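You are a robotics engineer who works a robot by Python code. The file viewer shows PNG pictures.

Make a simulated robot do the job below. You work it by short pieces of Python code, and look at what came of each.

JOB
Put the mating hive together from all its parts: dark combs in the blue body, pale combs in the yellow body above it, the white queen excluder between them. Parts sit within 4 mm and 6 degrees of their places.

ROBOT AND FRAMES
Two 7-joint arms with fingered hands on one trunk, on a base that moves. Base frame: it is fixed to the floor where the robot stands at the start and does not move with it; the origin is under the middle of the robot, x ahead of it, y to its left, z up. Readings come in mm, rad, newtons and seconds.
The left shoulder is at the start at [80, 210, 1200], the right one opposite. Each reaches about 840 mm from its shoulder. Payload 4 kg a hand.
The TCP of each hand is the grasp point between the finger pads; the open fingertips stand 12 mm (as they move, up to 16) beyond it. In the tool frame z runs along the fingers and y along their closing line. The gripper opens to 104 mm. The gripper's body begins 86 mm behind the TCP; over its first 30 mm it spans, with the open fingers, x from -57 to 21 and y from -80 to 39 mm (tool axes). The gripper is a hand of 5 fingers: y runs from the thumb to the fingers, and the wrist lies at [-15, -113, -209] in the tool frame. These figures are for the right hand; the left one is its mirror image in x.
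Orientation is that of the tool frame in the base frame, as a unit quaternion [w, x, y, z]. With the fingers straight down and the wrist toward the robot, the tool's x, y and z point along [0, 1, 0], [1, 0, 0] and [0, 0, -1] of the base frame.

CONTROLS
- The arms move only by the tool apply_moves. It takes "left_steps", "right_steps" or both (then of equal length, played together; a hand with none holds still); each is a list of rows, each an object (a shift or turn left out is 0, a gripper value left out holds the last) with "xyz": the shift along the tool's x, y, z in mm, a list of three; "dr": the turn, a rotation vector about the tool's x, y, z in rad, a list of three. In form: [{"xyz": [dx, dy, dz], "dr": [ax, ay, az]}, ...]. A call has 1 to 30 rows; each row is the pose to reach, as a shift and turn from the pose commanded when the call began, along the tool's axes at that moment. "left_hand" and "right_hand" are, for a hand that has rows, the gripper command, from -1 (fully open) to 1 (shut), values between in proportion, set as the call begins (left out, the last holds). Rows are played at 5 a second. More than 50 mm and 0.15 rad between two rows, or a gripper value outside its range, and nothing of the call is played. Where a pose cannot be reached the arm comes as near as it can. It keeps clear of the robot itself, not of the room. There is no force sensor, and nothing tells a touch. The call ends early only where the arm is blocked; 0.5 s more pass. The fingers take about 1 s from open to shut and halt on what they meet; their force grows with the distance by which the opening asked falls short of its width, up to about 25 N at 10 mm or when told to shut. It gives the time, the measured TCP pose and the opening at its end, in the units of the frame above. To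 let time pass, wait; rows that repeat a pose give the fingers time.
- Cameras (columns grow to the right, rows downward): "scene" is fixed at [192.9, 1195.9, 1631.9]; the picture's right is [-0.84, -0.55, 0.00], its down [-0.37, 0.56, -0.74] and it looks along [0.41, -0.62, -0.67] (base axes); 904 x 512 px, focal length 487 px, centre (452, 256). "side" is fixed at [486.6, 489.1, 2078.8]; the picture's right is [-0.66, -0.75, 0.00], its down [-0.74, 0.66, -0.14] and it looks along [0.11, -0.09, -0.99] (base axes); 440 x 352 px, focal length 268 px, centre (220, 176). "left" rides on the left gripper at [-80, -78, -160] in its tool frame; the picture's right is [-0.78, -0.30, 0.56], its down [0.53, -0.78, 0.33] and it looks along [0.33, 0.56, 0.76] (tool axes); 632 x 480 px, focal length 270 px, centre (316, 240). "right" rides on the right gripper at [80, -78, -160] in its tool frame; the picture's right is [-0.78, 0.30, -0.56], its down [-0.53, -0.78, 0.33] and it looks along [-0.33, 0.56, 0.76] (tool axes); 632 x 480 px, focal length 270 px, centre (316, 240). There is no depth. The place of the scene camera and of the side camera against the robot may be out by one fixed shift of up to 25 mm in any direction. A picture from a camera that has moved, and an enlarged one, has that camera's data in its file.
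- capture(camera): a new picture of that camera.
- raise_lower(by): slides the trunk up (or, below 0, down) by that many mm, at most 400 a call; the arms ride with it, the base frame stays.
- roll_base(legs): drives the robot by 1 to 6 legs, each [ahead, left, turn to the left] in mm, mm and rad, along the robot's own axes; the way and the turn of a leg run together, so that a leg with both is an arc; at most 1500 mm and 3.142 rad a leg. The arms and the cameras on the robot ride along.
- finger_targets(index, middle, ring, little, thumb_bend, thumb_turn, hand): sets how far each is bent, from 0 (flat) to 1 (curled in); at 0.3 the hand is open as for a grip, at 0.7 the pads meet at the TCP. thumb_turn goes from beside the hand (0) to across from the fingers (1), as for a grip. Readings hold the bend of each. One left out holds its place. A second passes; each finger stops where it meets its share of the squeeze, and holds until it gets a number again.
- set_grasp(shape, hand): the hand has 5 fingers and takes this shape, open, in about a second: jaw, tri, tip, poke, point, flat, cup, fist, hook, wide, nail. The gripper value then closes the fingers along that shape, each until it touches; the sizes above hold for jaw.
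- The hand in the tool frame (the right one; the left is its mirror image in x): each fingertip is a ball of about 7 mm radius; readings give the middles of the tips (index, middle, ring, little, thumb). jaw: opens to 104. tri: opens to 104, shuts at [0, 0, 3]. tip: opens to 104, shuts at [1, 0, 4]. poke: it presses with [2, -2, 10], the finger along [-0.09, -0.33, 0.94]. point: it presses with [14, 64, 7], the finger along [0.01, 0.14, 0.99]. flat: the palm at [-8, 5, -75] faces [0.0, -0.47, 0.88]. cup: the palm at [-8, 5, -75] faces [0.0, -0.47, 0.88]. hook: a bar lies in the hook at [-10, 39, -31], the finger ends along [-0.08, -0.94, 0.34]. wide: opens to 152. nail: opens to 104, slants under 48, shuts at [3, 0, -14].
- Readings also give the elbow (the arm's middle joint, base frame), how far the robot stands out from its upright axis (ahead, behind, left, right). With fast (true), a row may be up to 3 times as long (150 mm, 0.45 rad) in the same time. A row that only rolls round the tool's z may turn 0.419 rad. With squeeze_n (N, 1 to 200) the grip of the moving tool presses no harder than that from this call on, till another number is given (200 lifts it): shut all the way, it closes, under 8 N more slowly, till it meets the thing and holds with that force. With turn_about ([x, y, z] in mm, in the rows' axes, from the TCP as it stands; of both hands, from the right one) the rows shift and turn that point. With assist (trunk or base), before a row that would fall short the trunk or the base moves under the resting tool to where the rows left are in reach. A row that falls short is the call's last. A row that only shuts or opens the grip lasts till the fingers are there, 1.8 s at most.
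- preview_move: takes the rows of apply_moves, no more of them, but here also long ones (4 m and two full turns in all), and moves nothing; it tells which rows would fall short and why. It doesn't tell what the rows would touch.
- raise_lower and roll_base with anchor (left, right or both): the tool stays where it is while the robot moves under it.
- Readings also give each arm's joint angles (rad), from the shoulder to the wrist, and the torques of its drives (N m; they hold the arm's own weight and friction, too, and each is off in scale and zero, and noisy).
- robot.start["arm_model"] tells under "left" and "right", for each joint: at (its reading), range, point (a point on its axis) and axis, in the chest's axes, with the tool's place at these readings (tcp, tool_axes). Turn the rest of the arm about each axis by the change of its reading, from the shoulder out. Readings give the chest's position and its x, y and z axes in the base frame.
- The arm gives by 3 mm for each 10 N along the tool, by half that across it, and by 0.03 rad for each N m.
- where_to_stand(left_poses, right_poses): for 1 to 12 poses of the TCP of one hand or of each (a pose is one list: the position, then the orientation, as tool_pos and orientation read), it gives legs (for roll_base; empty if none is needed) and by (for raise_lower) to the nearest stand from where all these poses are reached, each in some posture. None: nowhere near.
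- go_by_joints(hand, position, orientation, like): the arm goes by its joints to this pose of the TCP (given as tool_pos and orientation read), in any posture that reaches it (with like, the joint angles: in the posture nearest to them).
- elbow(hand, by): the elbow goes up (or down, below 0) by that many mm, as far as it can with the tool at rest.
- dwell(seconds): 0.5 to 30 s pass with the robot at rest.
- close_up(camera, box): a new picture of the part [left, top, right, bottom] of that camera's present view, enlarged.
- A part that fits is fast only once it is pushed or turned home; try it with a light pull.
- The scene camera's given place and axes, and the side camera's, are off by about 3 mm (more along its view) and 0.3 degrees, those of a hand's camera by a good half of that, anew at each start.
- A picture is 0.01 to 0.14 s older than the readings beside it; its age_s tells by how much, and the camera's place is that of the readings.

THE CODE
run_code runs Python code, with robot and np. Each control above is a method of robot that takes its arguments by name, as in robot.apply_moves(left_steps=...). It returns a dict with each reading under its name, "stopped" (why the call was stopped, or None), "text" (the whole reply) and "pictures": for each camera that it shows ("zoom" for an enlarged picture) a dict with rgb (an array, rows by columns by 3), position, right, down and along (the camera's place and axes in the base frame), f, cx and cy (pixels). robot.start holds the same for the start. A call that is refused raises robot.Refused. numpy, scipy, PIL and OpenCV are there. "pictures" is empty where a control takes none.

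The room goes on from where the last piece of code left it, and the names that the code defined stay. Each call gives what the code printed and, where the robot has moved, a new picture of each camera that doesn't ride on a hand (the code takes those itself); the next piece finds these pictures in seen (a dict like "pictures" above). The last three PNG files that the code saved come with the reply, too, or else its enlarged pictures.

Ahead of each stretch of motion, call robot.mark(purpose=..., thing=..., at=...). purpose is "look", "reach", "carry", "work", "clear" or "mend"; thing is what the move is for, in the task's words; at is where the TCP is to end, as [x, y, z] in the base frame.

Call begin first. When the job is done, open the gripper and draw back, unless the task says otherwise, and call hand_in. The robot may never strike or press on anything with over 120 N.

Request:
begin()

```text
The code runs in /workdir/runs/start0.
time_s: 0.0
left_tool_pos: [432.3, 331.5, 1139.5]
left_orientation: [0.0, 0.707, 0.707, -0.001]
left_width: 103.8
left_shape: jaw
left_bend: [0.3, 0.3, 0.3, 0.3, 0.3, 0.97]
left_fingertips: [[-5.9, 58.6, 2.8], [10.7, 59.0, 3.8], [28.0, 59.8, -0.6], [43.4, 57.4, -19.0], [0.0, -58.7, 1.3]]
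left_joint angles: [1.073, 1.276, -0.593, 1.927, 1.134, -2.014, 0.393]
left_joint torques: [-0.87, 9.6, 2.51, -0.29, -0.34, 0.86, 0.09]
left_elbow: [204.2, 463.9, 1095.2]
right_tool_pos: [492.9, -24.5, 1088.3]
right_orientation: [0.0, 0.707, 0.707, -0.001]
right_width: 103.5
right_shape: jaw
right_bend: [0.3, 0.3, 0.3, 0.3, 0.3, 0.97]
right_fingertips: [[5.7, 58.1, 2.7], [-11.7, 59.6, 4.1], [-28.0, 58.7, -0.3], [-43.2, 57.1, -18.8], [0.1, -59.0, 2.5]]
right_joint angles: [-0.766, 1.014, 0.311, 1.742, -0.634, -2.014, 0.03]
right_joint torques: [-0.3, 13.13, -1.16, 2.13, 0.0, 0.89, 0.03]
right_elbow: [252.6, -35.2, 1027.0]
trunk travel left (down, up): [-575.0, 265.0]
robot x, y, heading: [0.0, 2.0, 0.001]
stands out: [569.0, 270.0, 539.0, 299.0]
chest position: [2.9, 1.7, 1200.5]
chest axes: [[1.0, 0.0, -0.0024], [0.0, 1.0, -0.0015], [0.0024, 0.0015, 1.0]]
at 0 s; pictures: scene, side
```

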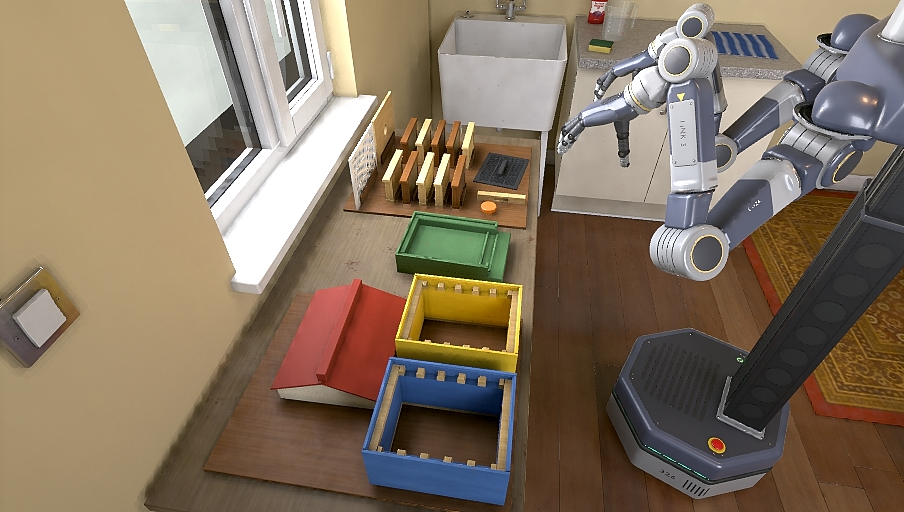

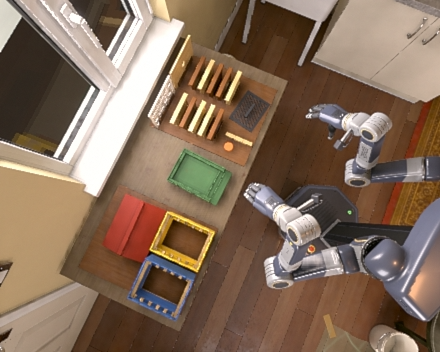

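```python
from PIL import Image
import json
print(robot.start.keys())
print(robot.start['arm_model'])
for k,p in robot.start['pictures'].items():
    print(k,{a:b for a,b in p.items() if a!='rgb'})
a=robot.close_up(camera='scene',box=[335,85,545,235])
b=robot.close_up(camera='scene',box=[385,200,535,290])
c=robot.close_up(camera='scene',box=[260,260,540,510])
print(a['text'])
```

```text
dict_keys(['stopped', 'text', 'time_s', 'left_tool_pos', 'left_orientation', 'left_width', 'left_shape', 'left_bend', 'left_fingertips', 'left_joint angles', 'left_joint torques', 'left_elbow', 'right_tool_pos', 'right_orientation', 'right_width', 'right_shape', 'right_bend', 'right_fingertips', 'right_joint angles', 'right_joint torques', 'right_elbow', 'trunk travel left (down, up)', 'robot x, y, heading', 'stands out', 'chest position', 'chest axes', 'pictures', 'arm_model'])
{'left': {'at': [1.07355, 1.27636, -0.59324, 1.92754, 1.13534, -2.01376, 0.39218], 'range': [[-1.8675, 1.8675], [-1.15192, 2.16421], [-2.56563, 2.56563], [0.03491, 2.56563], [-2.86234, 2.86234], [-2.00713, 2.00713], [-3.00197, 3.00197]], 'point': [[77.0, 208.1, 70.6], [77.1, 208.2, 0.6], [118.3, 283.9, -25.3], [202.2, 461.8, -101.7], [228.4, 413.1, -20.7], [311.4, 342.4, 151.8], [353.6, 342.5, 96.0]], 'axis': [[-0.0024, -0.0015, 1.0], [0.8789, -0.477, 0.0014], [-0.4572, -0.8415, 0.2879], [0.6526, -0.5373, -0.5342], [-0.4065, 0.3467, -0.8453], [-0.3044, -0.9237, -0.2325], [-0.6041, -0.0015, 0.7969]], 'slides': [False, False, False, False, False, False, False], 'tcp': [425.4, 327.7, -57.2], 'tool_axes': [[-0.0002, 1.0, 0.0017], [1.0, 0.0002, 0.0028], [0.0028, 0.0017, -1.0]]}, 'right': {'at': [-0.76672, 1.01369, 0.31137, 1.74236, -0.6339, -2.01359, 0.0288], 'range': [[-1.8675, 1.8675], [-1.15192, 2.16421], [-2.56563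, 2.56563], [0.03491, 2.56563], [-2.86234, 2.86234], [-2.00713, 2.00713], [-3.00197, 3.00197]], 'point': [[77.0, -211.9, 70.0], [77.1, -211.8, 0.0], [132.3, -158.7, -47.4], [249.4, -37.5, -174.2], [279.6, -47.1, -81.3], [373.4, -42.1, 99.7], [415.8, -42.0, 44.0]], 'axis': [[0.0024, 0.0015, -1.0], [0.6938, -0.7202, 0.0006], [0.6125, 0.5897, -0.5264], [0.5443, -0.7976, -0.26], [0.4601, 0.0247, 0.8875], [0.0231, -0.9996, 0.0158], [0.6048, 0.0014, -0.7964]], 'slides': [False, False, False, False, False, False, False], 'tcp': [487.7, -26.8, -109.1], 'tool_axes': [[-0.0002, 1.0, 0.0016], [1.0, 0.0002, 0.0038], [0.0038, 0.0016, -1.0]]}}
scene {'position': array([ 192.9, 1195.9, 1631.9]), 'right': array([-0.8351, -0.55  ,  0.    ]), 'down': array([-0.3705,  0.5625, -0.7391]), 'along': array([ 0.4065, -0.6173, -0.6736]), 'f': 487.4, 'cx': 452.0, 'cy': 256.0, 'age_s': 0.027}
right {'position': array([ 415.5,   57. , 1248.3]), 'right': array([ 0.296 , -0.7756,  0.5574]), 'down': array([-0.7778, -0.5345, -0.3308]), 'along': array([ 0.5546, -0.3356, -0.7615]), 'f': 269.8, 'cx': 316.0, 'cy': 240.0, 'age_s': 0.015}
left {'position': array([ 353.5,  251. , 1299.2]), 'right': array([-0.2959, -0.7765, -0.5564]), 'down': array([-0.7771,  0.5344, -0.3325]), 'along': array([ 0.5555,  0.334 , -0.7616]), 'f': 269.8, 'cx': 316.0, 'cy': 240.0, 'age_s': 0.029}
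side {'position': array([ 486.6,  489.1, 2078.8]), 'right': array([-0.6639, -0.7478,  0.    ]), 'down': array([-0.7404,  0.6573, -0.1407]), 'along': array([ 0.1052, -0.0934, -0.9901]), 'f': 268.3, 'cx': 220.0, 'cy': 176.0, 'age_s': 0.035}
3.41 times; it has an f, cx and cy of its own
at 0 s; pictures: 002_zoom.png, 003_zoom.png, 004_zoom.png
```

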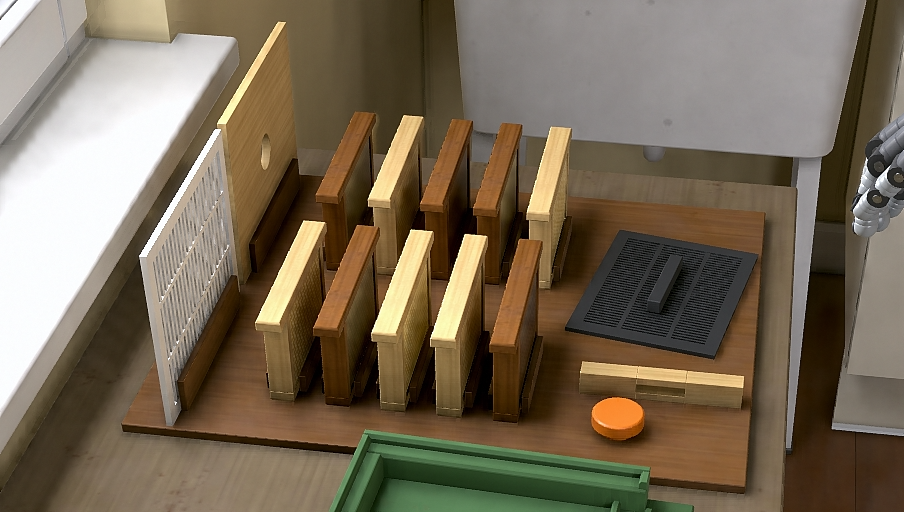

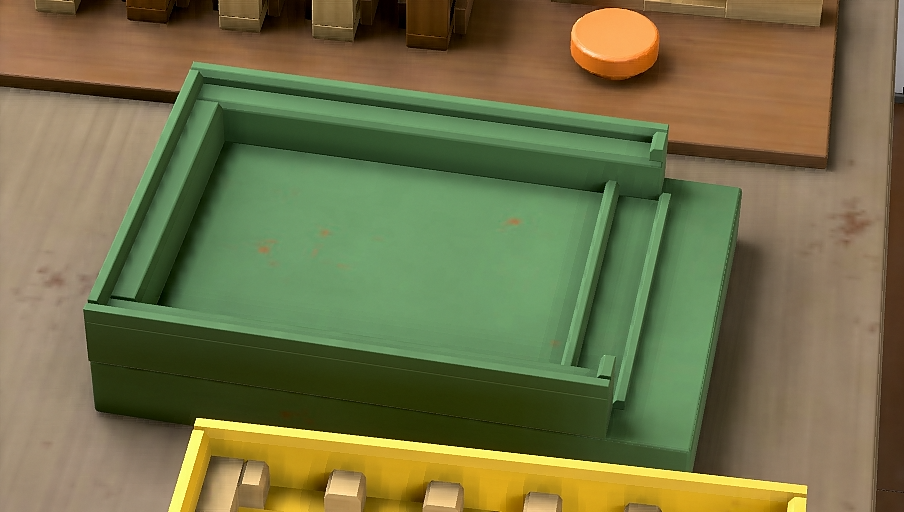

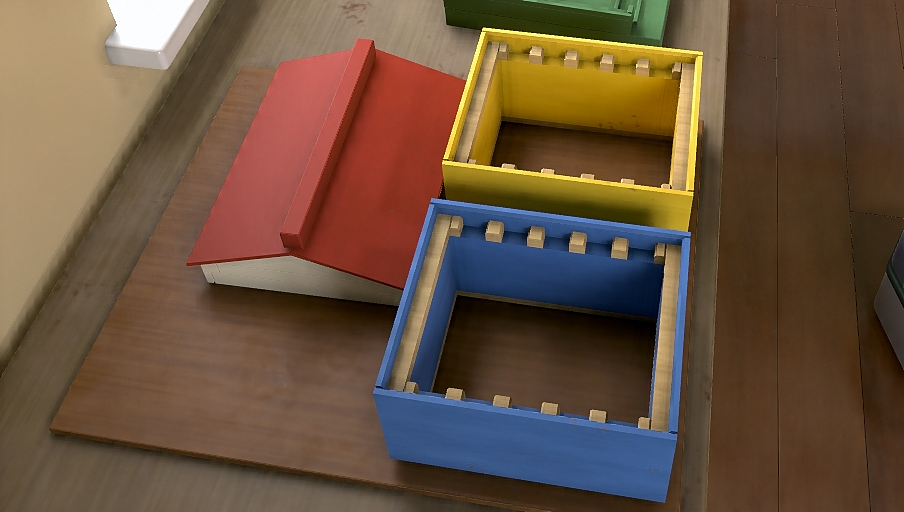

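```python
a=robot.close_up(camera='scene',box=[440,140,540,230])
b=robot.close_up(camera='side',box=[135,25,285,175])
c=robot.close_up(camera='side',box=[85,140,255,330])
```

```text
at 0 s; pictures: 005_zoom.png, 006_zoom.png, 007_zoom.png
```

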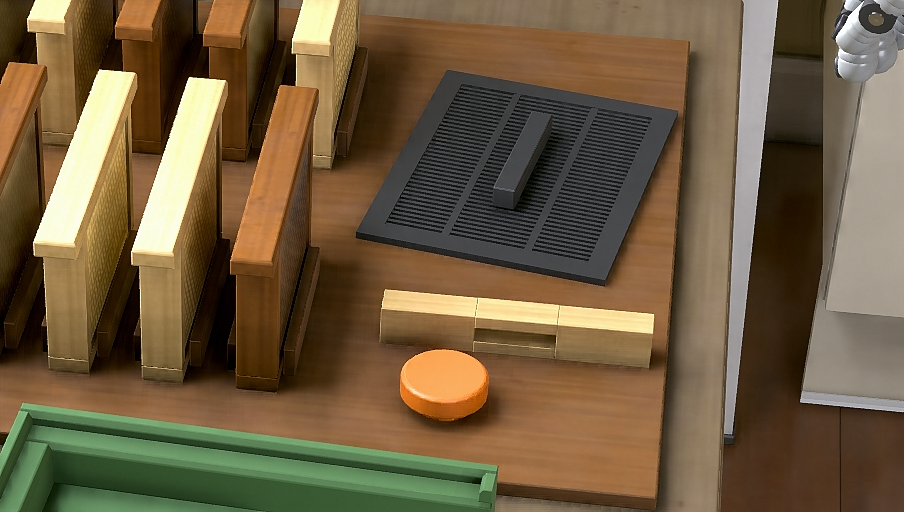

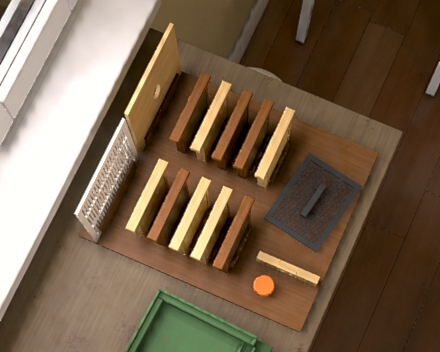

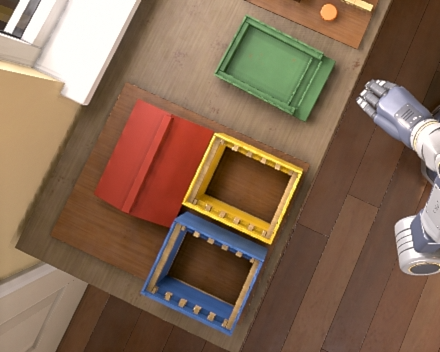

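```python
for c in ['left','right']:
    r=robot.capture(camera=c)
    Image.fromarray(r['pictures'][c]['rgb']).save(f'{c}0.png')
```

```text
at 0 s; pictures: left0.png, right0.png
```

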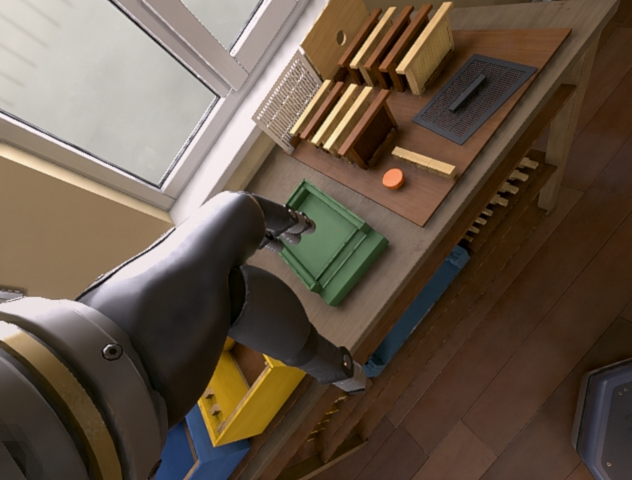

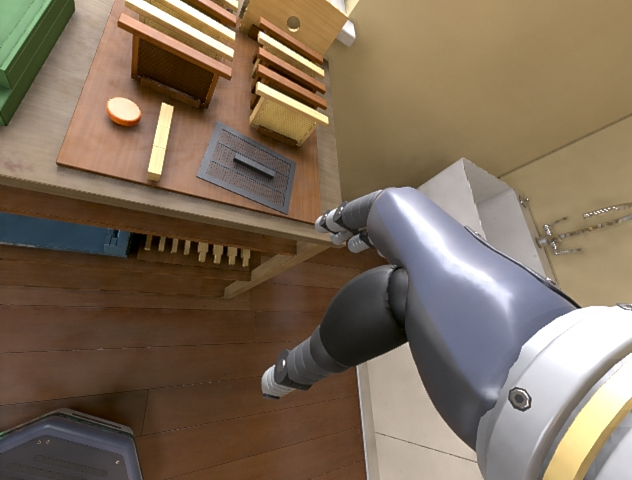

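```python
import cv2, pickle
from scipy.spatial.transform import Rotation as Rot
from scipy.optimize import least_squares
np.set_printoptions(precision=3,suppress=True,linewidth=200)
P={}
def zoom(name,cam,box,save=True):
    r=robot.close_up(camera=cam,box=[int(b) for b in box])
    p=r['pictures']['zoom']; P[name]=p
    return p
def cap(name,cam):
    r=robot.capture(camera=cam)
    p=r['pictures'][cam]; P[name]=p
    return p
def ray(p,uv):
    d=np.array(p['along'])+np.array(p['right'])*(uv[0]-p['cx'])/p['f']+np.array(p['down'])*(uv[1]-p['cy'])/p['f']
    return np.array(p['position'],float),d/np.linalg.norm(d)
def proj(p,X):
    X=np.asarray(X,float); d=X-np.array(p['position'])
    z=d@np.array(p['along'])
    return np.stack([p['cx']+p['f']*(d@np.array(p['right']))/z,p['cy']+p['f']*(d@np.array(p['down']))/z],-1)
def onz(p,uv,z):
    o,d=ray(p,uv); return o+d*(z-o[2])/d[2]
def tri(*obs):
    A=np.zeros((3,3));b=np.zeros(3);rs=[]
    for p,uv in obs:
        if isinstance(p,str):p=P[p]
        o,d=ray(p,uv);M=np.eye(3)-np.outer(d,d);A+=M;b+=M@o;rs.append((o,d))
    X=np.linalg.solve(A,b)
    return X,[round(float(np.linalg.norm(np.cross(X-o,d))),1) for o,d in rs]
for k,p in robot.start['pictures'].items(): P[k+'0']=p
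p=zoom('R_a','right',[40,0,340,230])
print({a:b for a,b in p.items() if a!='rgb'},p['rgb'].shape)
zoom('L_a','left',[240,0,580,240])
zoom('L_b','left',[250,160,430,320])
```

```text
{'position': array([ 415.5,   57. , 1248.3]), 'right': array([ 0.296, -0.776,  0.557]), 'down': array([-0.778, -0.534, -0.331]), 'along': array([ 0.555, -0.336, -0.761]), 'f': 563.0, 'cx': 579.0, 'cy': 500.9, 'age_s': 0.015} (480, 632, 3)
at 0 s; pictures: 010_zoom.png, 011_zoom.png, 012_zoom.png
```

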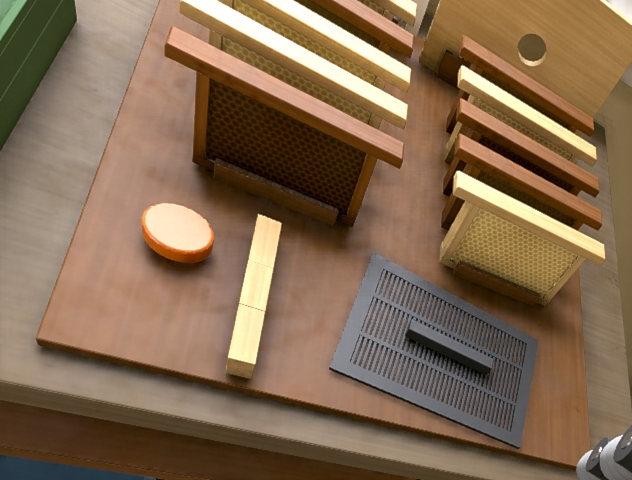

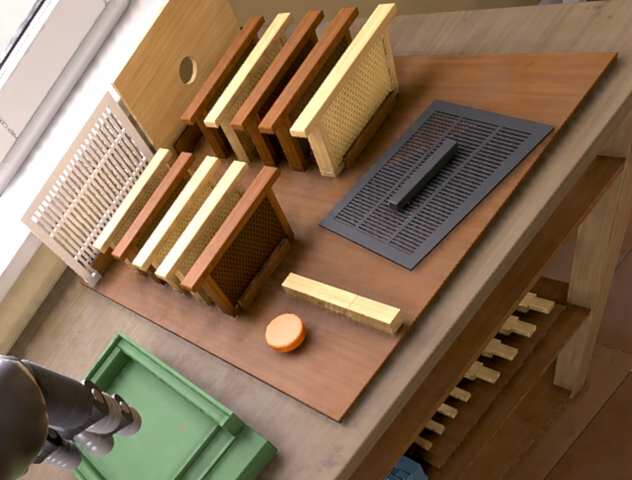

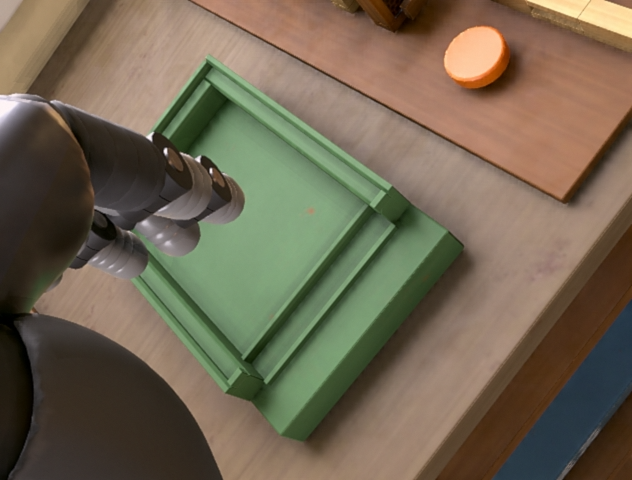

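```python
zoom('S_tray','scene',[335,85,545,235])
zoom('S_mesh','scene',[440,140,540,230])
zoom('S_floor','scene',[385,200,535,290])
zoom('S_bodies','scene',[260,260,540,510])
zoom('D_tray','side',[135,25,285,175])
zoom('D_bodies','side',[85,140,255,330])
pts={
'trayFL':dict(R_a=(37,339),L_a=(340,419),S_mesh=(657,496),D_tray=(303,330)),
'mesh_bl':dict(R_a=(373,252),L_a=(321,223),S_mesh=(356,234),D_tray=(265,218)),
'mesh_br':dict(R_a=(537,343),L_a=(437,100),S_mesh=(448,70),D_tray=(309,153)),
'mesh_fr':dict(R_a=(521,444),L_a=(554,126),S_mesh=(678,110),D_tray=(362,188)),
'mesh_fl':dict(R_a=(330,367),L_a=(411,267),S_mesh=(605,280),D_tray=(317,253)),
'hole':dict(R_a=(532,49),L_a=(188,70),S_tray=(266,152),D_tray=(157,91)),
'plug':dict(R_a=(177,228),L_a=(284,330),S_mesh=(444,376),D_tray=(264,286)),
}
for k,o in pts.items():
    X,e=tri(*[(n,uv) for n,uv in o.items() if n[0] in 'RL'])
    print(k,X,e)
    for n,uv in o.items():
        if n[0] in 'SD':
            oo,d=ray(P[n],uv); v=X-oo; print('    ',n,'miss',v-d*(v@d))
```

```text
trayFL [583.765 249.82  837.422] [0.2, 0.2]
     S_mesh miss [ 5.247 -7.328 11.051]
     D_tray miss [ 7.574 -0.317  0.607]
mesh_bl [804.628 148.208 841.385] [2.4, 2.4]
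     S_mesh miss [ 0.886 -7.42  10.315]
     D_tray miss [ 4.38  -3.449  2.048]
mesh_br [855.475 -18.096 830.227] [1.3, 1.3]
     S_mesh miss [5.512 0.701 3.441]
     D_tray miss [ 7.499 -2.115  3.019]
mesh_fr [732.001 -49.797 831.533] [2.6, 2.6]
     S_mesh miss [9.533 1.202 4.411]
     D_tray miss [14.513 -3.359  4.115]
mesh_fl [684.279 116.436 837.333] [0.3, 0.3]
     S_mesh miss [ 6.13  -3.165  7.951]
     D_tray miss [ 8.867 -4.265  2.609]
hole [1122.332  154.486  912.446] [3.3, 3.3]
     S_tray miss [ 0.306 -4.343  6.595]
     D_tray miss [ 1.225 -1.669  1.142]
plug [699.243 245.424 853.141] [0.9, 0.9]
     S_mesh miss [ 3.091 -6.296  9.515]
     D_tray miss [ 6.199 -5.549  2.119]
at 0 s; pictures: 016_zoom.png, 017_zoom.png, 018_zoom.png
```

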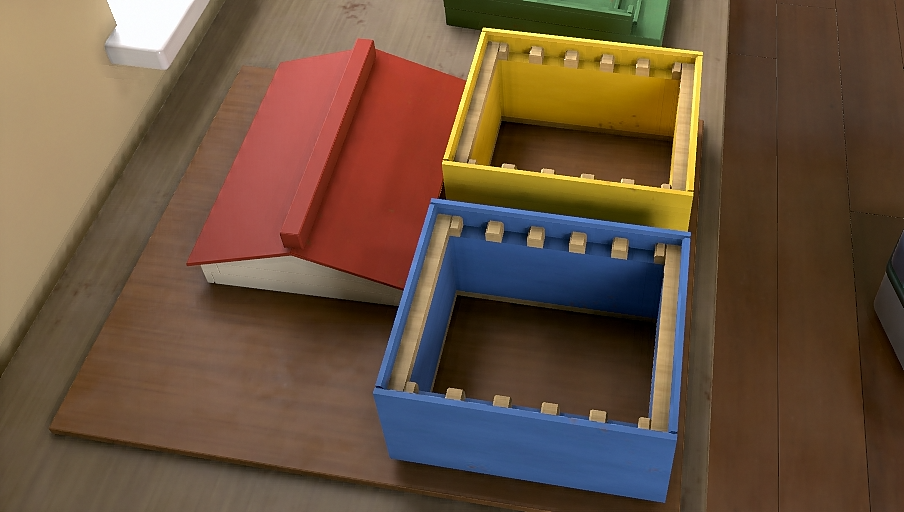

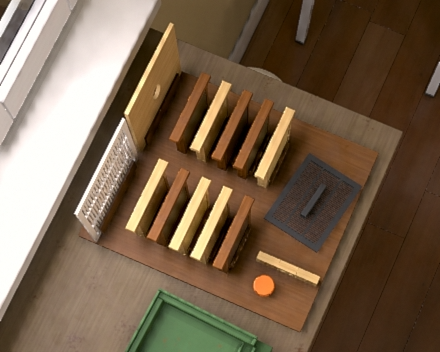

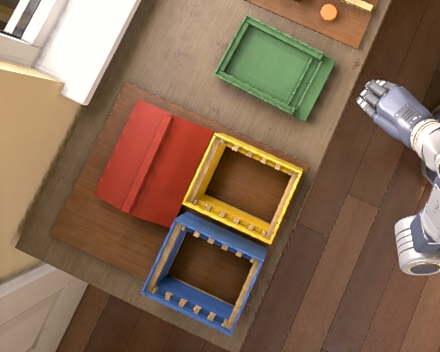

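```python
zoom('S_blue','scene',[355,350,525,510])
zoom('S_yel','scene',[385,268,535,378])
zoom('S_roof','scene',[262,272,422,412])
```

```text
at 0 s; pictures: 019_zoom.png, 020_zoom.png, 021_zoom.png
```

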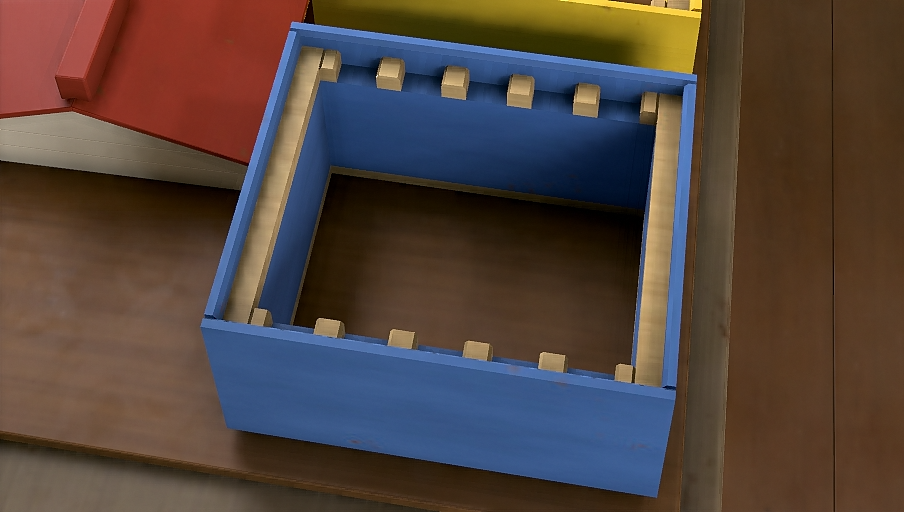

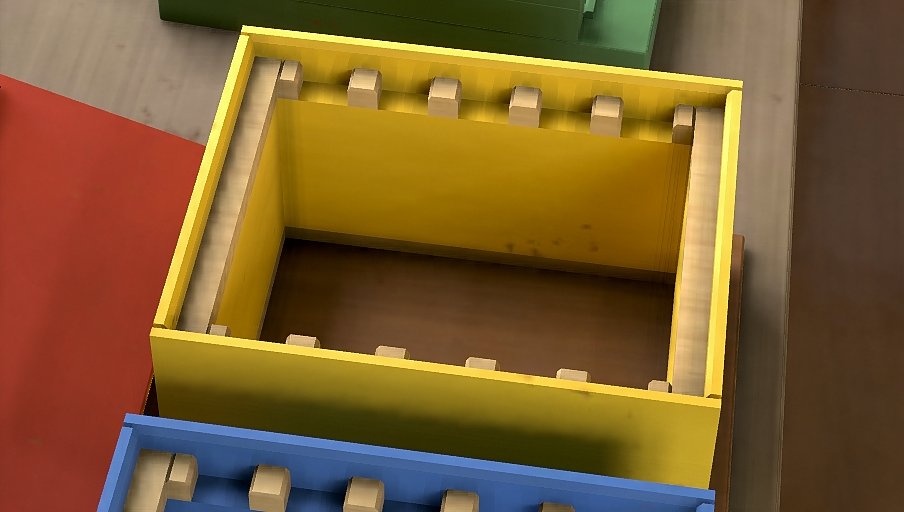

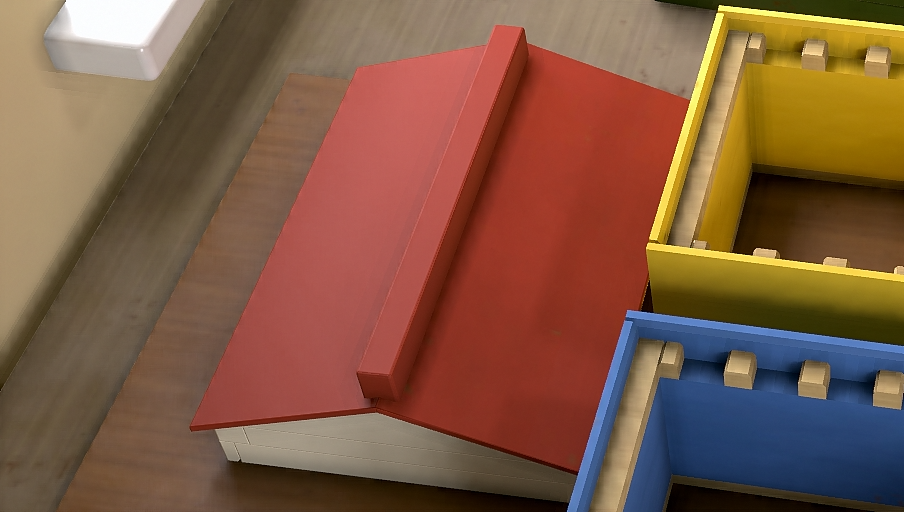

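```python
zoom('D_blue','side',[122,250,202,322])
zoom('D_yel','side',[145,205,221,277])
zoom('D_floor','side',[162,145,238,210])
```

```text
at 0 s; pictures: 022_zoom.png, 023_zoom.png, 024_zoom.png
```

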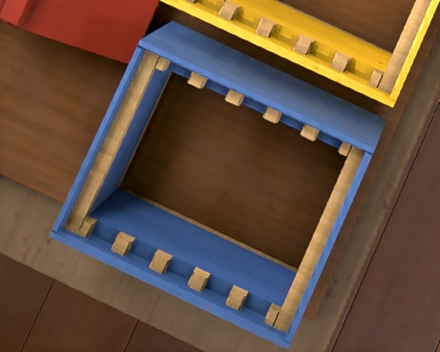

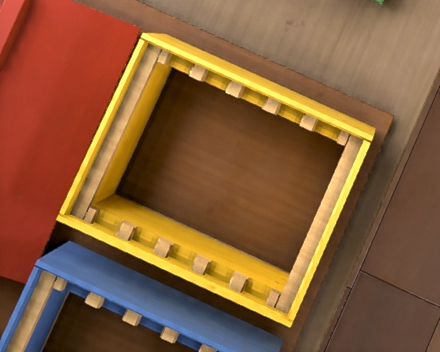

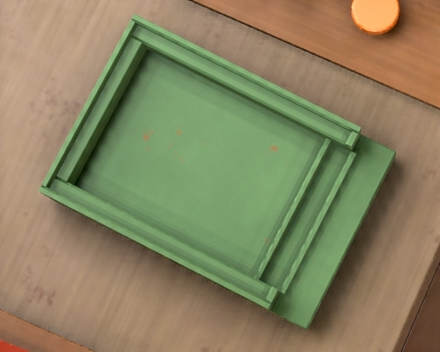

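```python
zoom('D_roof','side',[100,190,180,268])
zoom('D_mesh','side',[205,85,280,158])
zoom('D_comb','side',[160,50,250,145])
```

```text
at 0 s; pictures: 025_zoom.png, 026_zoom.png, 027_zoom.png
```

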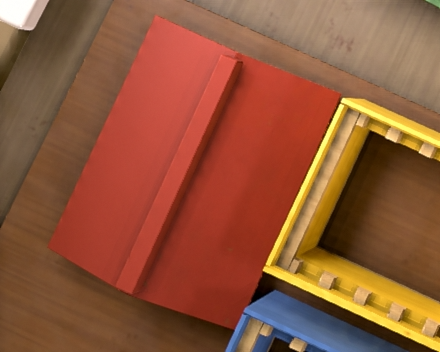

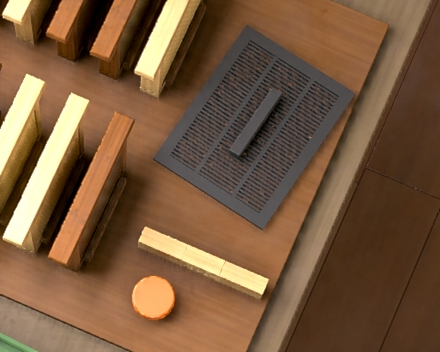

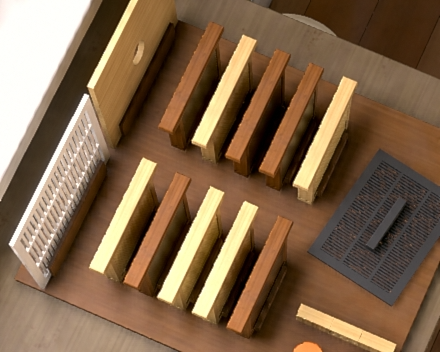

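```python
zoom('S_exc','scene',[335,88,435,215])
zoom('D_exc','side',[140,30,205,132])
zoom('R_b','right',[230,0,360,100])
```

```text
at 0 s; pictures: 028_zoom.png, 029_zoom.png, 030_zoom.png
```

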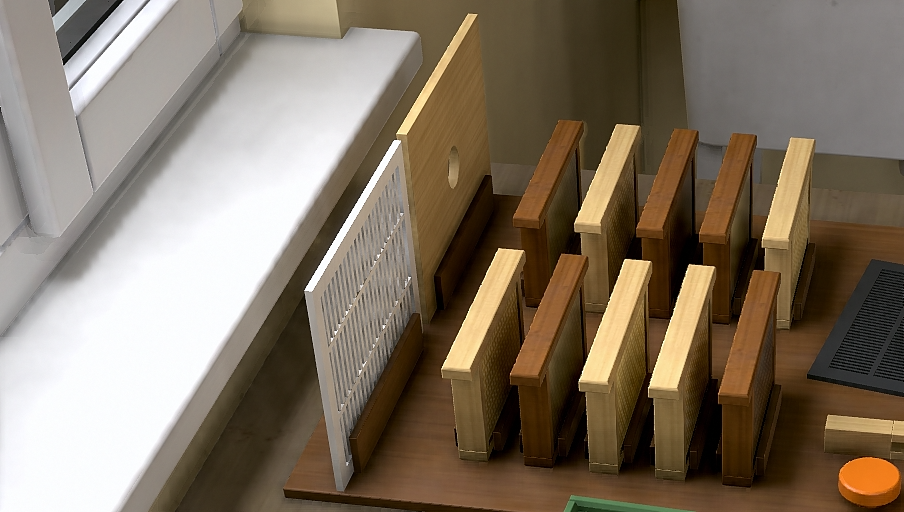

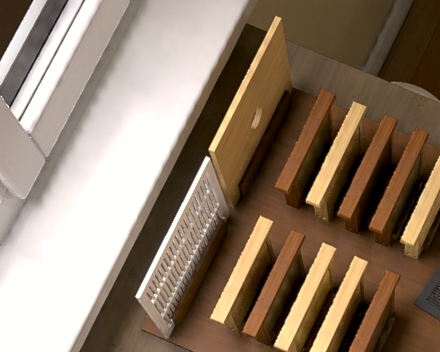

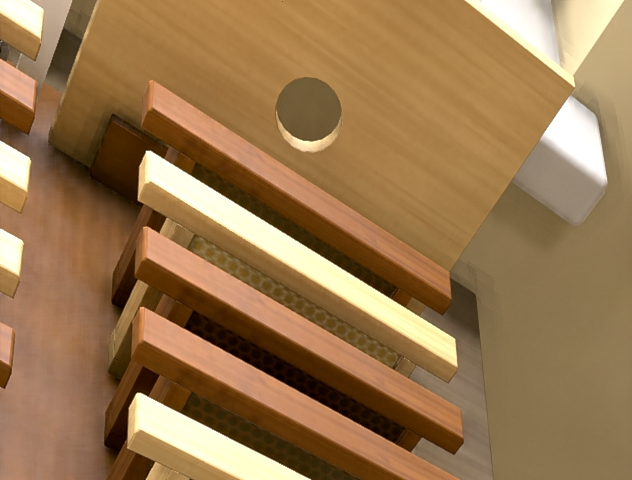

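```python
pts.update({
'fl_BR':dict(S_floor=(193,62),D_floor=(135,15),L_b=(208,56)),
'fl_FR':dict(S_floor=(668,125),D_floor=(361,128),L_b=(394,187)),
'fl_BL':dict(S_floor=(84,305),D_floor=(41,188)),
'fl_FL':dict(S_floor=(609,381),D_floor=(270,305),L_b=(225,391)),
'land_R':dict(S_floor=(742,187),D_floor=(396,151),L_b=(464,247)),
'land_L':dict(S_floor=(696,452),D_floor=(306,327),L_b=(281,435)),
'bl_BR':dict(S_blue=(292,22),D_blue=(139,43)),
'bl_FR':dict(S_blue=(697,75),D_blue=(373,153)),
'bl_FL':dict(S_blue=(676,390),D_blue=(289,348)),
'bl_BL':dict(S_blue=(201,322),D_blue=(51,235)),
'ye_BR':dict(S_yel=(243,26),D_yel=(142,34)),
'ye_FR':dict(S_yel=(743,81),D_yel=(373,137)),
'ye_FL':dict(S_yel=(721,401),D_yel=(291,326)),
'ye_BL':dict(S_yel=(150,331),D_yel=(57,218)),
'roof_BL':dict(S_roof=(191,427),D_roof=(48,246)),
'roof_BR':dict(S_roof=(356,68),D_roof=(156,16)),
'ridge_L':dict(S_roof=(374,374),D_roof=(124,290)),
'ridge_R':dict(S_roof=(510,27),D_roof=(229,57)),
'exc_TL':dict(S_exc=(309,292),D_exc=(138,298),L_a=(23,219)),
'exc_TR':dict(S_exc=(398,142),D_exc=(208,157),L_a=(109,93)),
'cr_TL':dict(S_exc=(402,135),D_exc=(212,152),L_a=(114,90)),
'cr_TR':dict(S_exc=(472,15),D_exc=(278,18),R_b=(574,80)),
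'bar_back':dict(S_mesh=(383,300),D_mesh=(142,235),R_a=(269,218),L_a=(287,279)),
'bar_front':dict(S_mesh=(654,324),D_mesh=(265,288),R_a=(239,361),L_a=(395,317)),
'c1_L':dict(S_mesh=(253,262),D_mesh=(59,259),R_a=(170,36),L_a=(187,287)),
'c1_R':dict(S_mesh=(299,87),D_mesh=(124,116),R_a=(402,150),L_a=(272,167)),
'c6_L':dict(S_mesh=(312,40),D_mesh=(145,73),R_a=(456,178),L_a=(297,131)),
'c6_R':dict(S_tray=(561,128),D_comb=(350,80),R_a=(604,252),L_a=(387,4)),
'trayBL':dict(S_exc=(283,488),D_comb=(15,281)),
'trayFR':dict(S_mesh=(690,41),D_mesh=(389,23),L_a=(618,53)),
})
pts['mesh_bl']['D_mesh']=(154,159);pts['mesh_br']['D_mesh']=(247,25);pts['mesh_fr']['D_mesh']=(355,94);pts['mesh_fl']['D_mesh']=(262,228)
for k in ['mesh_bl','mesh_br','mesh_fr','mesh_fl']: pts[k].pop('D_tray')
pts['plug'].pop('D_tray');pts['plug']['D_mesh']=(153,296)
pts['hole']=dict(R_b=(308.5,115),L_a=(188,70),S_exc=(453,167),D_exc=(257,118))
CAL={c:np.zeros(6) for c in 'SDLR'}
def corr(p,c):
    # c: shift along the picture's axes (3), turn about them (3)
    A=np.array([p['right'],p['down'],p['along']],float).T
    U,_,Vt=np.linalg.svd(A);A=U@Vt
    A2=A@Rot.from_rotvec(c[3:]).as_matrix()
    q=dict(p);q['position']=np.array(p['position'])+A@c[:3];q['right'],q['down'],q['along']=A2.T
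    return q
def axes(p): return np.array([p['right'],p['down'],p['along']],float).T
names=list(pts)
X0=np.array([tri(*pts[k].items())[0] for k in names])
def res(x):
    cal={c:x[6*i:6*i+6] for i,c in enumerate('SDLR')};sh=x[24:27];X=x[27:].reshape(-1,3);r=[]
    Q={n:corr(P[n],cal[n[0]]) for n in set(n for k in names for n in pts[k])}
    for k,Xk in zip(names,X):
        for n,uv in pts[k].items(): r+=list((proj(Q[n],Xk)-uv)/1.2)
    for c,n in (('S','scene0'),('D','side0')):
        r+=list((cal[c][:3]-axes(P[n]).T@sh)/np.array([2,2,4]))+list(cal[c][3:]/0.0035)
    for c in 'LR': r+=list(cal[c][:3]/np.array([1.2,1.2,2.4]))+list(cal[c][3:]/0.002)
    r+=list(sh/14)
    Xd=dict(zip(names,X))
    for grp in (['trayFL','trayBL','trayFR'],['mesh_bl','mesh_br','mesh_fr','mesh_fl'],['fl_BR','fl_FR','fl_BL','fl_FL'],['bl_BR','bl_FR','bl_FL','bl_BL','ye_BR','ye_FR','ye_FL','ye_BL'],['c1_L','c1_R','c6_L','c6_R'],['exc_TL','exc_TR','cr_TL','cr_TR'],['ridge_L','ridge_R'],['roof_BL','roof_BR'],['land_R','land_L'],['bar_back','bar_front']):
        z=np.array([Xd[g][2] for g in grp]); r+=list((z-z.mean())/0.7)
    return np.array(r)
s=least_squares(res,np.r_[np.zeros(27),X0.ravel()],loss='soft_l1',x_scale='jac')
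x=s.x
for i,c in enumerate('SDLR'): CAL[c]=x[6*i:6*i+6];print(c,CAL[c][:3],np.degrees(CAL[c][3:]))
print('shift',x[24:27])
XX=dict(zip(names,x[27:].reshape(-1,3)))
d=XX['trayBL']-XX['trayFL'];print(np.degrees(np.arctan2(d[1],d[0])));d=XX['trayFL']-XX['trayFR'];print(np.degrees(np.arctan2(d[1],d[0]))-90)
TH=np.arctan2(d[1],d[0])-np.pi/2
RT=Rot.from_euler('z',TH).as_matrix()
for k in names:
    print(k,XX[k],'T',RT.T@XX[k],{n:np.round(proj(corr(P[n],CAL[n[0]]),XX[k])-uv,1).tolist() for n,uv in pts[k].items()})
```

```text
S [-7.614 -6.085  1.306] [-0.056  0.004 -0.123]
D [-5.944 -5.895 -2.719] [ 0.189 -0.033  0.018]
L [-0.56   0.139 -1.678] [ 0.089 -0.091 -0.039]
R [0.013 0.299 7.703] [-0.082 -0.02  -0.027]
shift [8.369 0.594 3.843]
24.70162745847929
24.49459965935378
trayFL [590.518 250.389 823.547] T [641.185 -16.979 823.547] {'R_a': [0.1, 0.2], 'L_a': [0.2, 1.2], 'S_mesh': [-0.1, -0.7], 'D_tray': [-2.3, 1.1]}
mesh_bl [817.957 147.141 827.289] T [ 805.347 -205.233  827.289] {'R_a': [-0.3, 0.5], 'L_a': [-1.7, 1.2], 'S_mesh': [0.6, -1.1], 'D_mesh': [-0.7, -0.6]}
mesh_br [860.302 -20.482 827.427] T [ 774.383 -375.326  827.427] {'R_a': [1.0, -2.2], 'L_a': [-0.4, -0.2], 'S_mesh': [0.5, 0.5], 'D_mesh': [0.2, 0.1]}
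mesh_fr [733.171 -52.605 828.095] T [ 645.375 -351.848  828.095] {'R_a': [-1.0, 2.7], 'L_a': [0.4, 0.1], 'S_mesh': [-0.7, 0.3], 'D_mesh': [-0.2, -1.0]}
mesh_fl [690.481 113.951 827.618] T [ 675.583 -182.583  827.618] {'R_a': [0.2, -0.1], 'L_a': [0.5, 1.8], 'S_mesh': [-0.7, -0.4], 'D_mesh': [0.7, 0.2]}
hole [1139.214  152.06   902.082] T [1099.73  -333.952  902.082] {'R_b': [0.3, -0.3], 'L_a': [1.0, 0.5], 'S_exc': [0.2, 0.3], 'D_exc': [-0.5, 0.1]}
plug [708.76  245.61  840.756] T [746.803 -70.352 840.756] {'R_a': [0.6, -0.5], 'L_a': [0.2, 0.7], 'S_mesh': [-0.1, -0.0], 'D_mesh': [0.3, 0.5]}
fl_BR [834.979 410.291 875.223] T [929.941  27.176 875.223] {'S_floor': [0.4, 0.4], 'D_floor': [-1.1, 0.0], 'L_b': [0.2, -0.6]}
fl_FR [633.701 330.456 874.682] T [713.678  37.977 874.682] {'S_floor': [0.7, -0.1], 'D_floor': [0.0, -0.3], 'L_b': [-1.6, -0.4]}
fl_BL [774.389 566.052 874.99 ] T [939.383 194.04  874.99 ] {'S_floor': [0.4, -0.1], 'D_floor': [-1.4, -0.0]}
fl_FL [572.477 487.127 875.592] T [722.921 205.933 875.592] {'S_floor': [-0.1, 0.2], 'D_floor': [-0.7, 0.9], 'L_b': [1.8, -0.5]}
land_R [601.32  316.778 844.226] T [678.54   38.956 844.226] {'S_floor': [0.7, 0.6], 'D_floor': [1.1, 0.1], 'L_b': [-12.6, -15.6]}
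land_L [539.203 475.26  844.602] T [687.722 208.929 844.602] {'S_floor': [-4.5, -0.4], 'D_floor': [1.2, 0.9], 'L_b': [1.7, 1.1]}
bl_BR [565.298 836.745 944.736] T [861.342 527.062 944.736] {'S_blue': [-0.2, 0.3], 'D_blue': [0.4, -0.3]}
bl_FR [368.623 747.066 945.009] T [645.186 526.996 945.009] {'S_blue': [-0.1, 0.9], 'D_blue': [0.5, -1.1]}
bl_FL [299.656 897.096 944.965] T [644.629 692.118 944.965] {'S_blue': [0.1, 0.6], 'D_blue': [0.1, -1.5]}
bl_BL [495.688 988.903 944.433] T [861.083 694.385 944.433] {'S_blue': [0.4, -0.1], 'D_blue': [-1.0, 0.1]}
ye_BR [651.717 648.757 944.321] T [862.043 320.162 944.321] {'S_yel': [-0.3, -0.5], 'D_yel': [0.3, 0.9]}
ye_FR [455.102 558.09  944.192] T [645.532 319.173 944.192] {'S_yel': [0.1, -0.6], 'D_yel': [-0.4, 0.9]}
ye_FL [385.381 710.581 944.658] T [645.309 486.847 944.658] {'S_yel': [0.1, 0.1], 'D_yel': [-0.2, -0.3]}
ye_BL [582.013 801.432 944.324] T [861.911 487.997 944.324] {'S_yel': [0.1, -0.3], 'D_yel': [-0.3, 0.6]}
roof_BL [745.045 967.626 862.549] T [1079.177  571.639  862.549] {'S_roof': [-0.4, -0.4], 'D_roof': [0.6, 0.7]}
roof_BR [852.877 746.715 862.813] T [1085.712  325.902  862.813] {'S_roof': [0.3, 0.4], 'D_roof': [-0.5, -0.6]}
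ridge_L [655.975 917.166 918.244] T [977.201 562.65  918.244] {'S_roof': [-0.1, 0.2], 'D_roof': [0.2, -0.3]}
ridge_R [757.699 707.29  917.972] T [982.754 329.486 917.972] {'S_roof': [-0.5, -0.4], 'D_roof': [0.8, 0.7]}
exc_TL [1012.364  439.312  979.605] T [1103.393  -19.96   979.605] {'S_exc': [0.1, -0.1], 'D_exc': [0.5, -1.2], 'L_a': [-1.8, 0.9]}
exc_TR [1096.109  255.308  979.559] T [1103.312 -222.125  979.559] {'S_exc': [-0.2, 0.1], 'D_exc': [0.5, 0.8], 'L_a': [-0.6, -2.3]}
cr_TL [1099.215  246.799  979.686] T [1102.61  -231.156  979.686] {'S_exc': [0.3, 1.1], 'D_exc': [-0.0, -0.1], 'L_a': [-1.4, -5.3]}
cr_TR [1185.101   61.946  980.179] T [1104.126 -434.98   980.179] {'S_exc': [-0.3, -0.5], 'D_exc': [0.1, -0.5], 'R_b': [-0.9, 0.6]}
bar_back [762.916 212.558 844.774] T [ 782.382 -122.883  844.774] {'S_mesh': [0.2, -0.4], 'D_mesh': [-0.2, -1.0], 'R_a': [-0.5, 0.1], 'L_a': [-0.2, 0.5]}
bar_front [641.771 157.88  845.112] T [ 649.47  -122.412  845.112] {'S_mesh': [0.1, 0.5], 'D_mesh': [0.4, -0.7], 'R_a': [0.3, -0.5], 'L_a': [0.1, 0.6]}
c1_L [781.784 301.812 911.215] T [836.557 -49.484 911.215] {'S_mesh': [-0.1, -1.3], 'D_mesh': [-0.3, 0.4], 'R_a': [-0.9, 0.0], 'L_a': [0.8, -0.7]}
c1_R [845.553 162.484 912.161] T [ 836.82  -202.712  912.161] {'S_mesh': [-0.3, 0.2], 'D_mesh': [0.7, -0.2], 'R_a': [0.2, 0.5], 'L_a': [-0.7, 0.5]}
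c6_L [864.47  120.225 912.197] T [ 836.514 -249.011  912.197] {'S_mesh': [-0.1, 0.6], 'D_mesh': [-0.4, 0.6], 'R_a': [0.8, -0.0], 'L_a': [0.6, -0.2]}
c6_R [928.996 -20.736 911.851] T [ 836.789 -404.038  911.851] {'S_tray': [0.2, -0.2], 'D_comb': [0.2, -0.4], 'R_a': [0.2, -0.5], 'L_a': [0.3, 0.8]}
trayBL [1046.251  460.018  823.9  ] T [1142.816  -15.167  823.9  ] {'S_exc': [0.3, 1.0], 'D_comb': [-0.3, -1.5]}
trayFR [ 764.518 -131.514  823.551] T [ 641.185 -436.653  823.551] {'S_mesh': [-0.4, -0.1], 'D_mesh': [-0.0, 1.8], 'L_a': [0.2, -0.9]}
at 0 s; pictures: none, as the robot has not moved
```

```python
zoom('S_b1','scene',[470,355,530,395])
zoom('S_b2','scene',[355,430,415,490])
zoom('S_hands','scene',[550,90,660,175])
```

```text
at 0 s; pictures: 031_zoom.png, 032_zoom.png, 033_zoom.png
```

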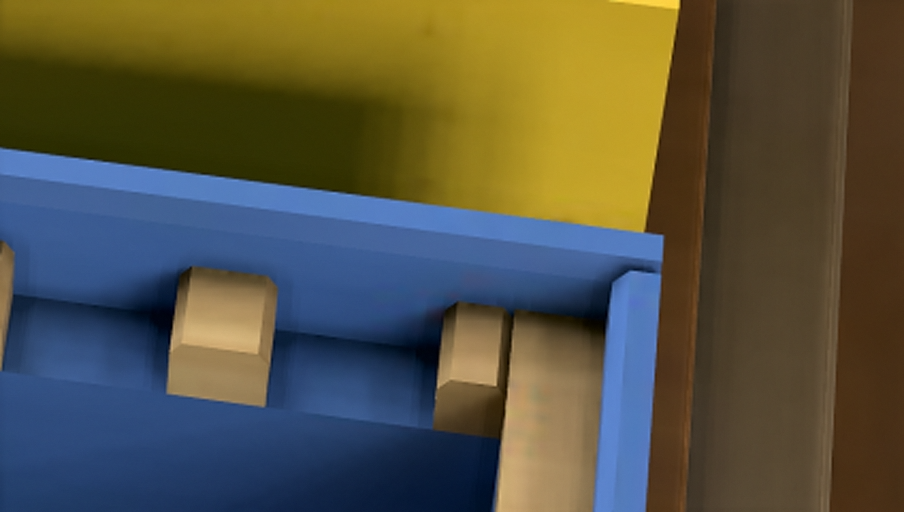

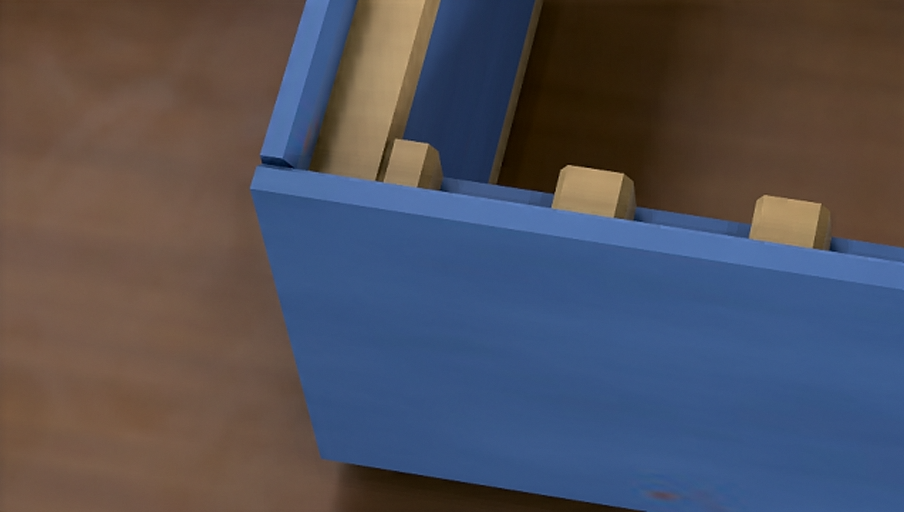

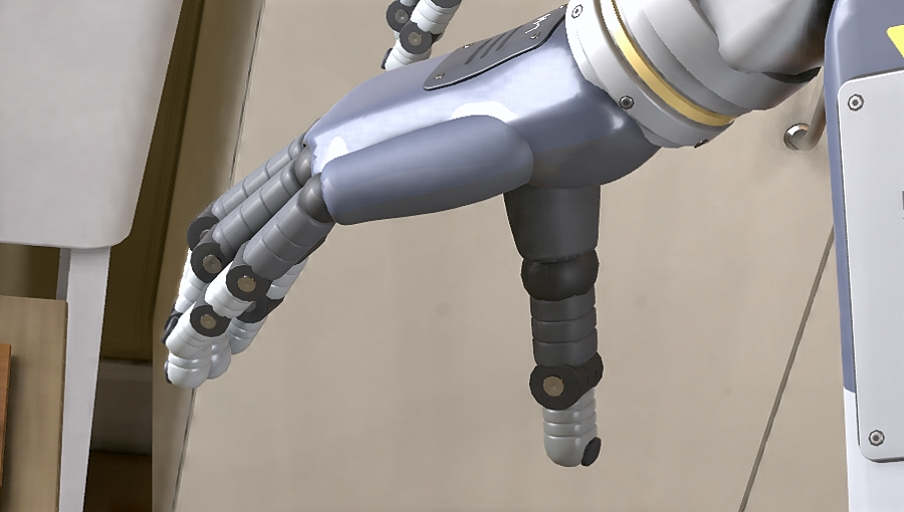

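```python
from PIL import ImageDraw
def quatR(q): return Rot.from_quat([q[1],q[2],q[3],q[0]]).as_matrix()
def Rquat(R):
    q=Rot.from_matrix(R).as_quat(); return [float(q[3]),float(q[0]),float(q[1]),float(q[2])]
def C(n): return corr(P[n],CAL[n[0]])
def tips(r,h): return np.array(r[h+'_tool_pos'])+np.array(r[h+'_fingertips'])@quatR(r[h+'_orientation']).T
def show(n,fn,balls=(),lines=(),crop=None,k=1,cal=True,dots=()):
    p=C(n) if cal else P[n]
    im=Image.fromarray(P[n]['rgb']);x0=y0=0
    if crop: im=im.crop(crop);x0,y0=crop[:2]
    if k!=1: im=im.resize((int(im.width*k),int(im.height*k)),Image.BICUBIC)
    d=ImageDraw.Draw(im);f=lambda X:(proj(p,X)-[x0,y0])*k
    for X in balls:
        u=f(X);r=7*k*p['f']/((X-p['position'])@p['along']);d.ellipse([u[0]-r,u[1]-r,u[0]+r,u[1]+r],outline=(255,0,0))
    for X in dots:
        u=f(X);d.line([u[0]-4,u[1],u[0]+4,u[1]],fill=(255,0,255));d.line([u[0],u[1]-4,u[0],u[1]+4],fill=(255,0,255))
    for L in lines:
        col=(255,0,255)
        if isinstance(L,tuple): L,col=L
        d.line([tuple(f(np.array(X,float))) for X in L],fill=col,width=1)
    if fn: im.save(fn)
    return im
st=robot.start
tl,tr=tips(st,'left'),tips(st,'right')
zoom('S_hands2','scene',[585,55,635,105])
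zoom('D_lh','side',[235,175,295,225]);zoom('D_rh','side',[298,95,358,150])
zoom('R_f','right',[245,195,385,410]);zoom('L_f','left',[250,195,385,410])
def sheet(ims,fn,cols=2):
    w=max(i.width for i in ims);h=max(i.height for i in ims);rows=(len(ims)+cols-1)//cols
    S=Image.new('RGB',(w*cols,h*rows))
    for j,i in enumerate(ims): S.paste(i,((j%cols)*w,(j//cols)*h))
    S.save(fn)
sheet([show('S_hands',None,balls=list(tl)),show('S_hands2',None,balls=list(tr))],'a.png',1)
sheet([show('D_lh',None,balls=list(tl),k=1.5),show('D_rh',None,balls=list(tr),k=1.5)],'b.png')
sheet([show('R_f',None,balls=list(tr),k=1.5),show('L_f',None,balls=list(tl),k=1.5)],'c.png')
```

```text
at 0 s; pictures: a.png, b.png, c.png
```

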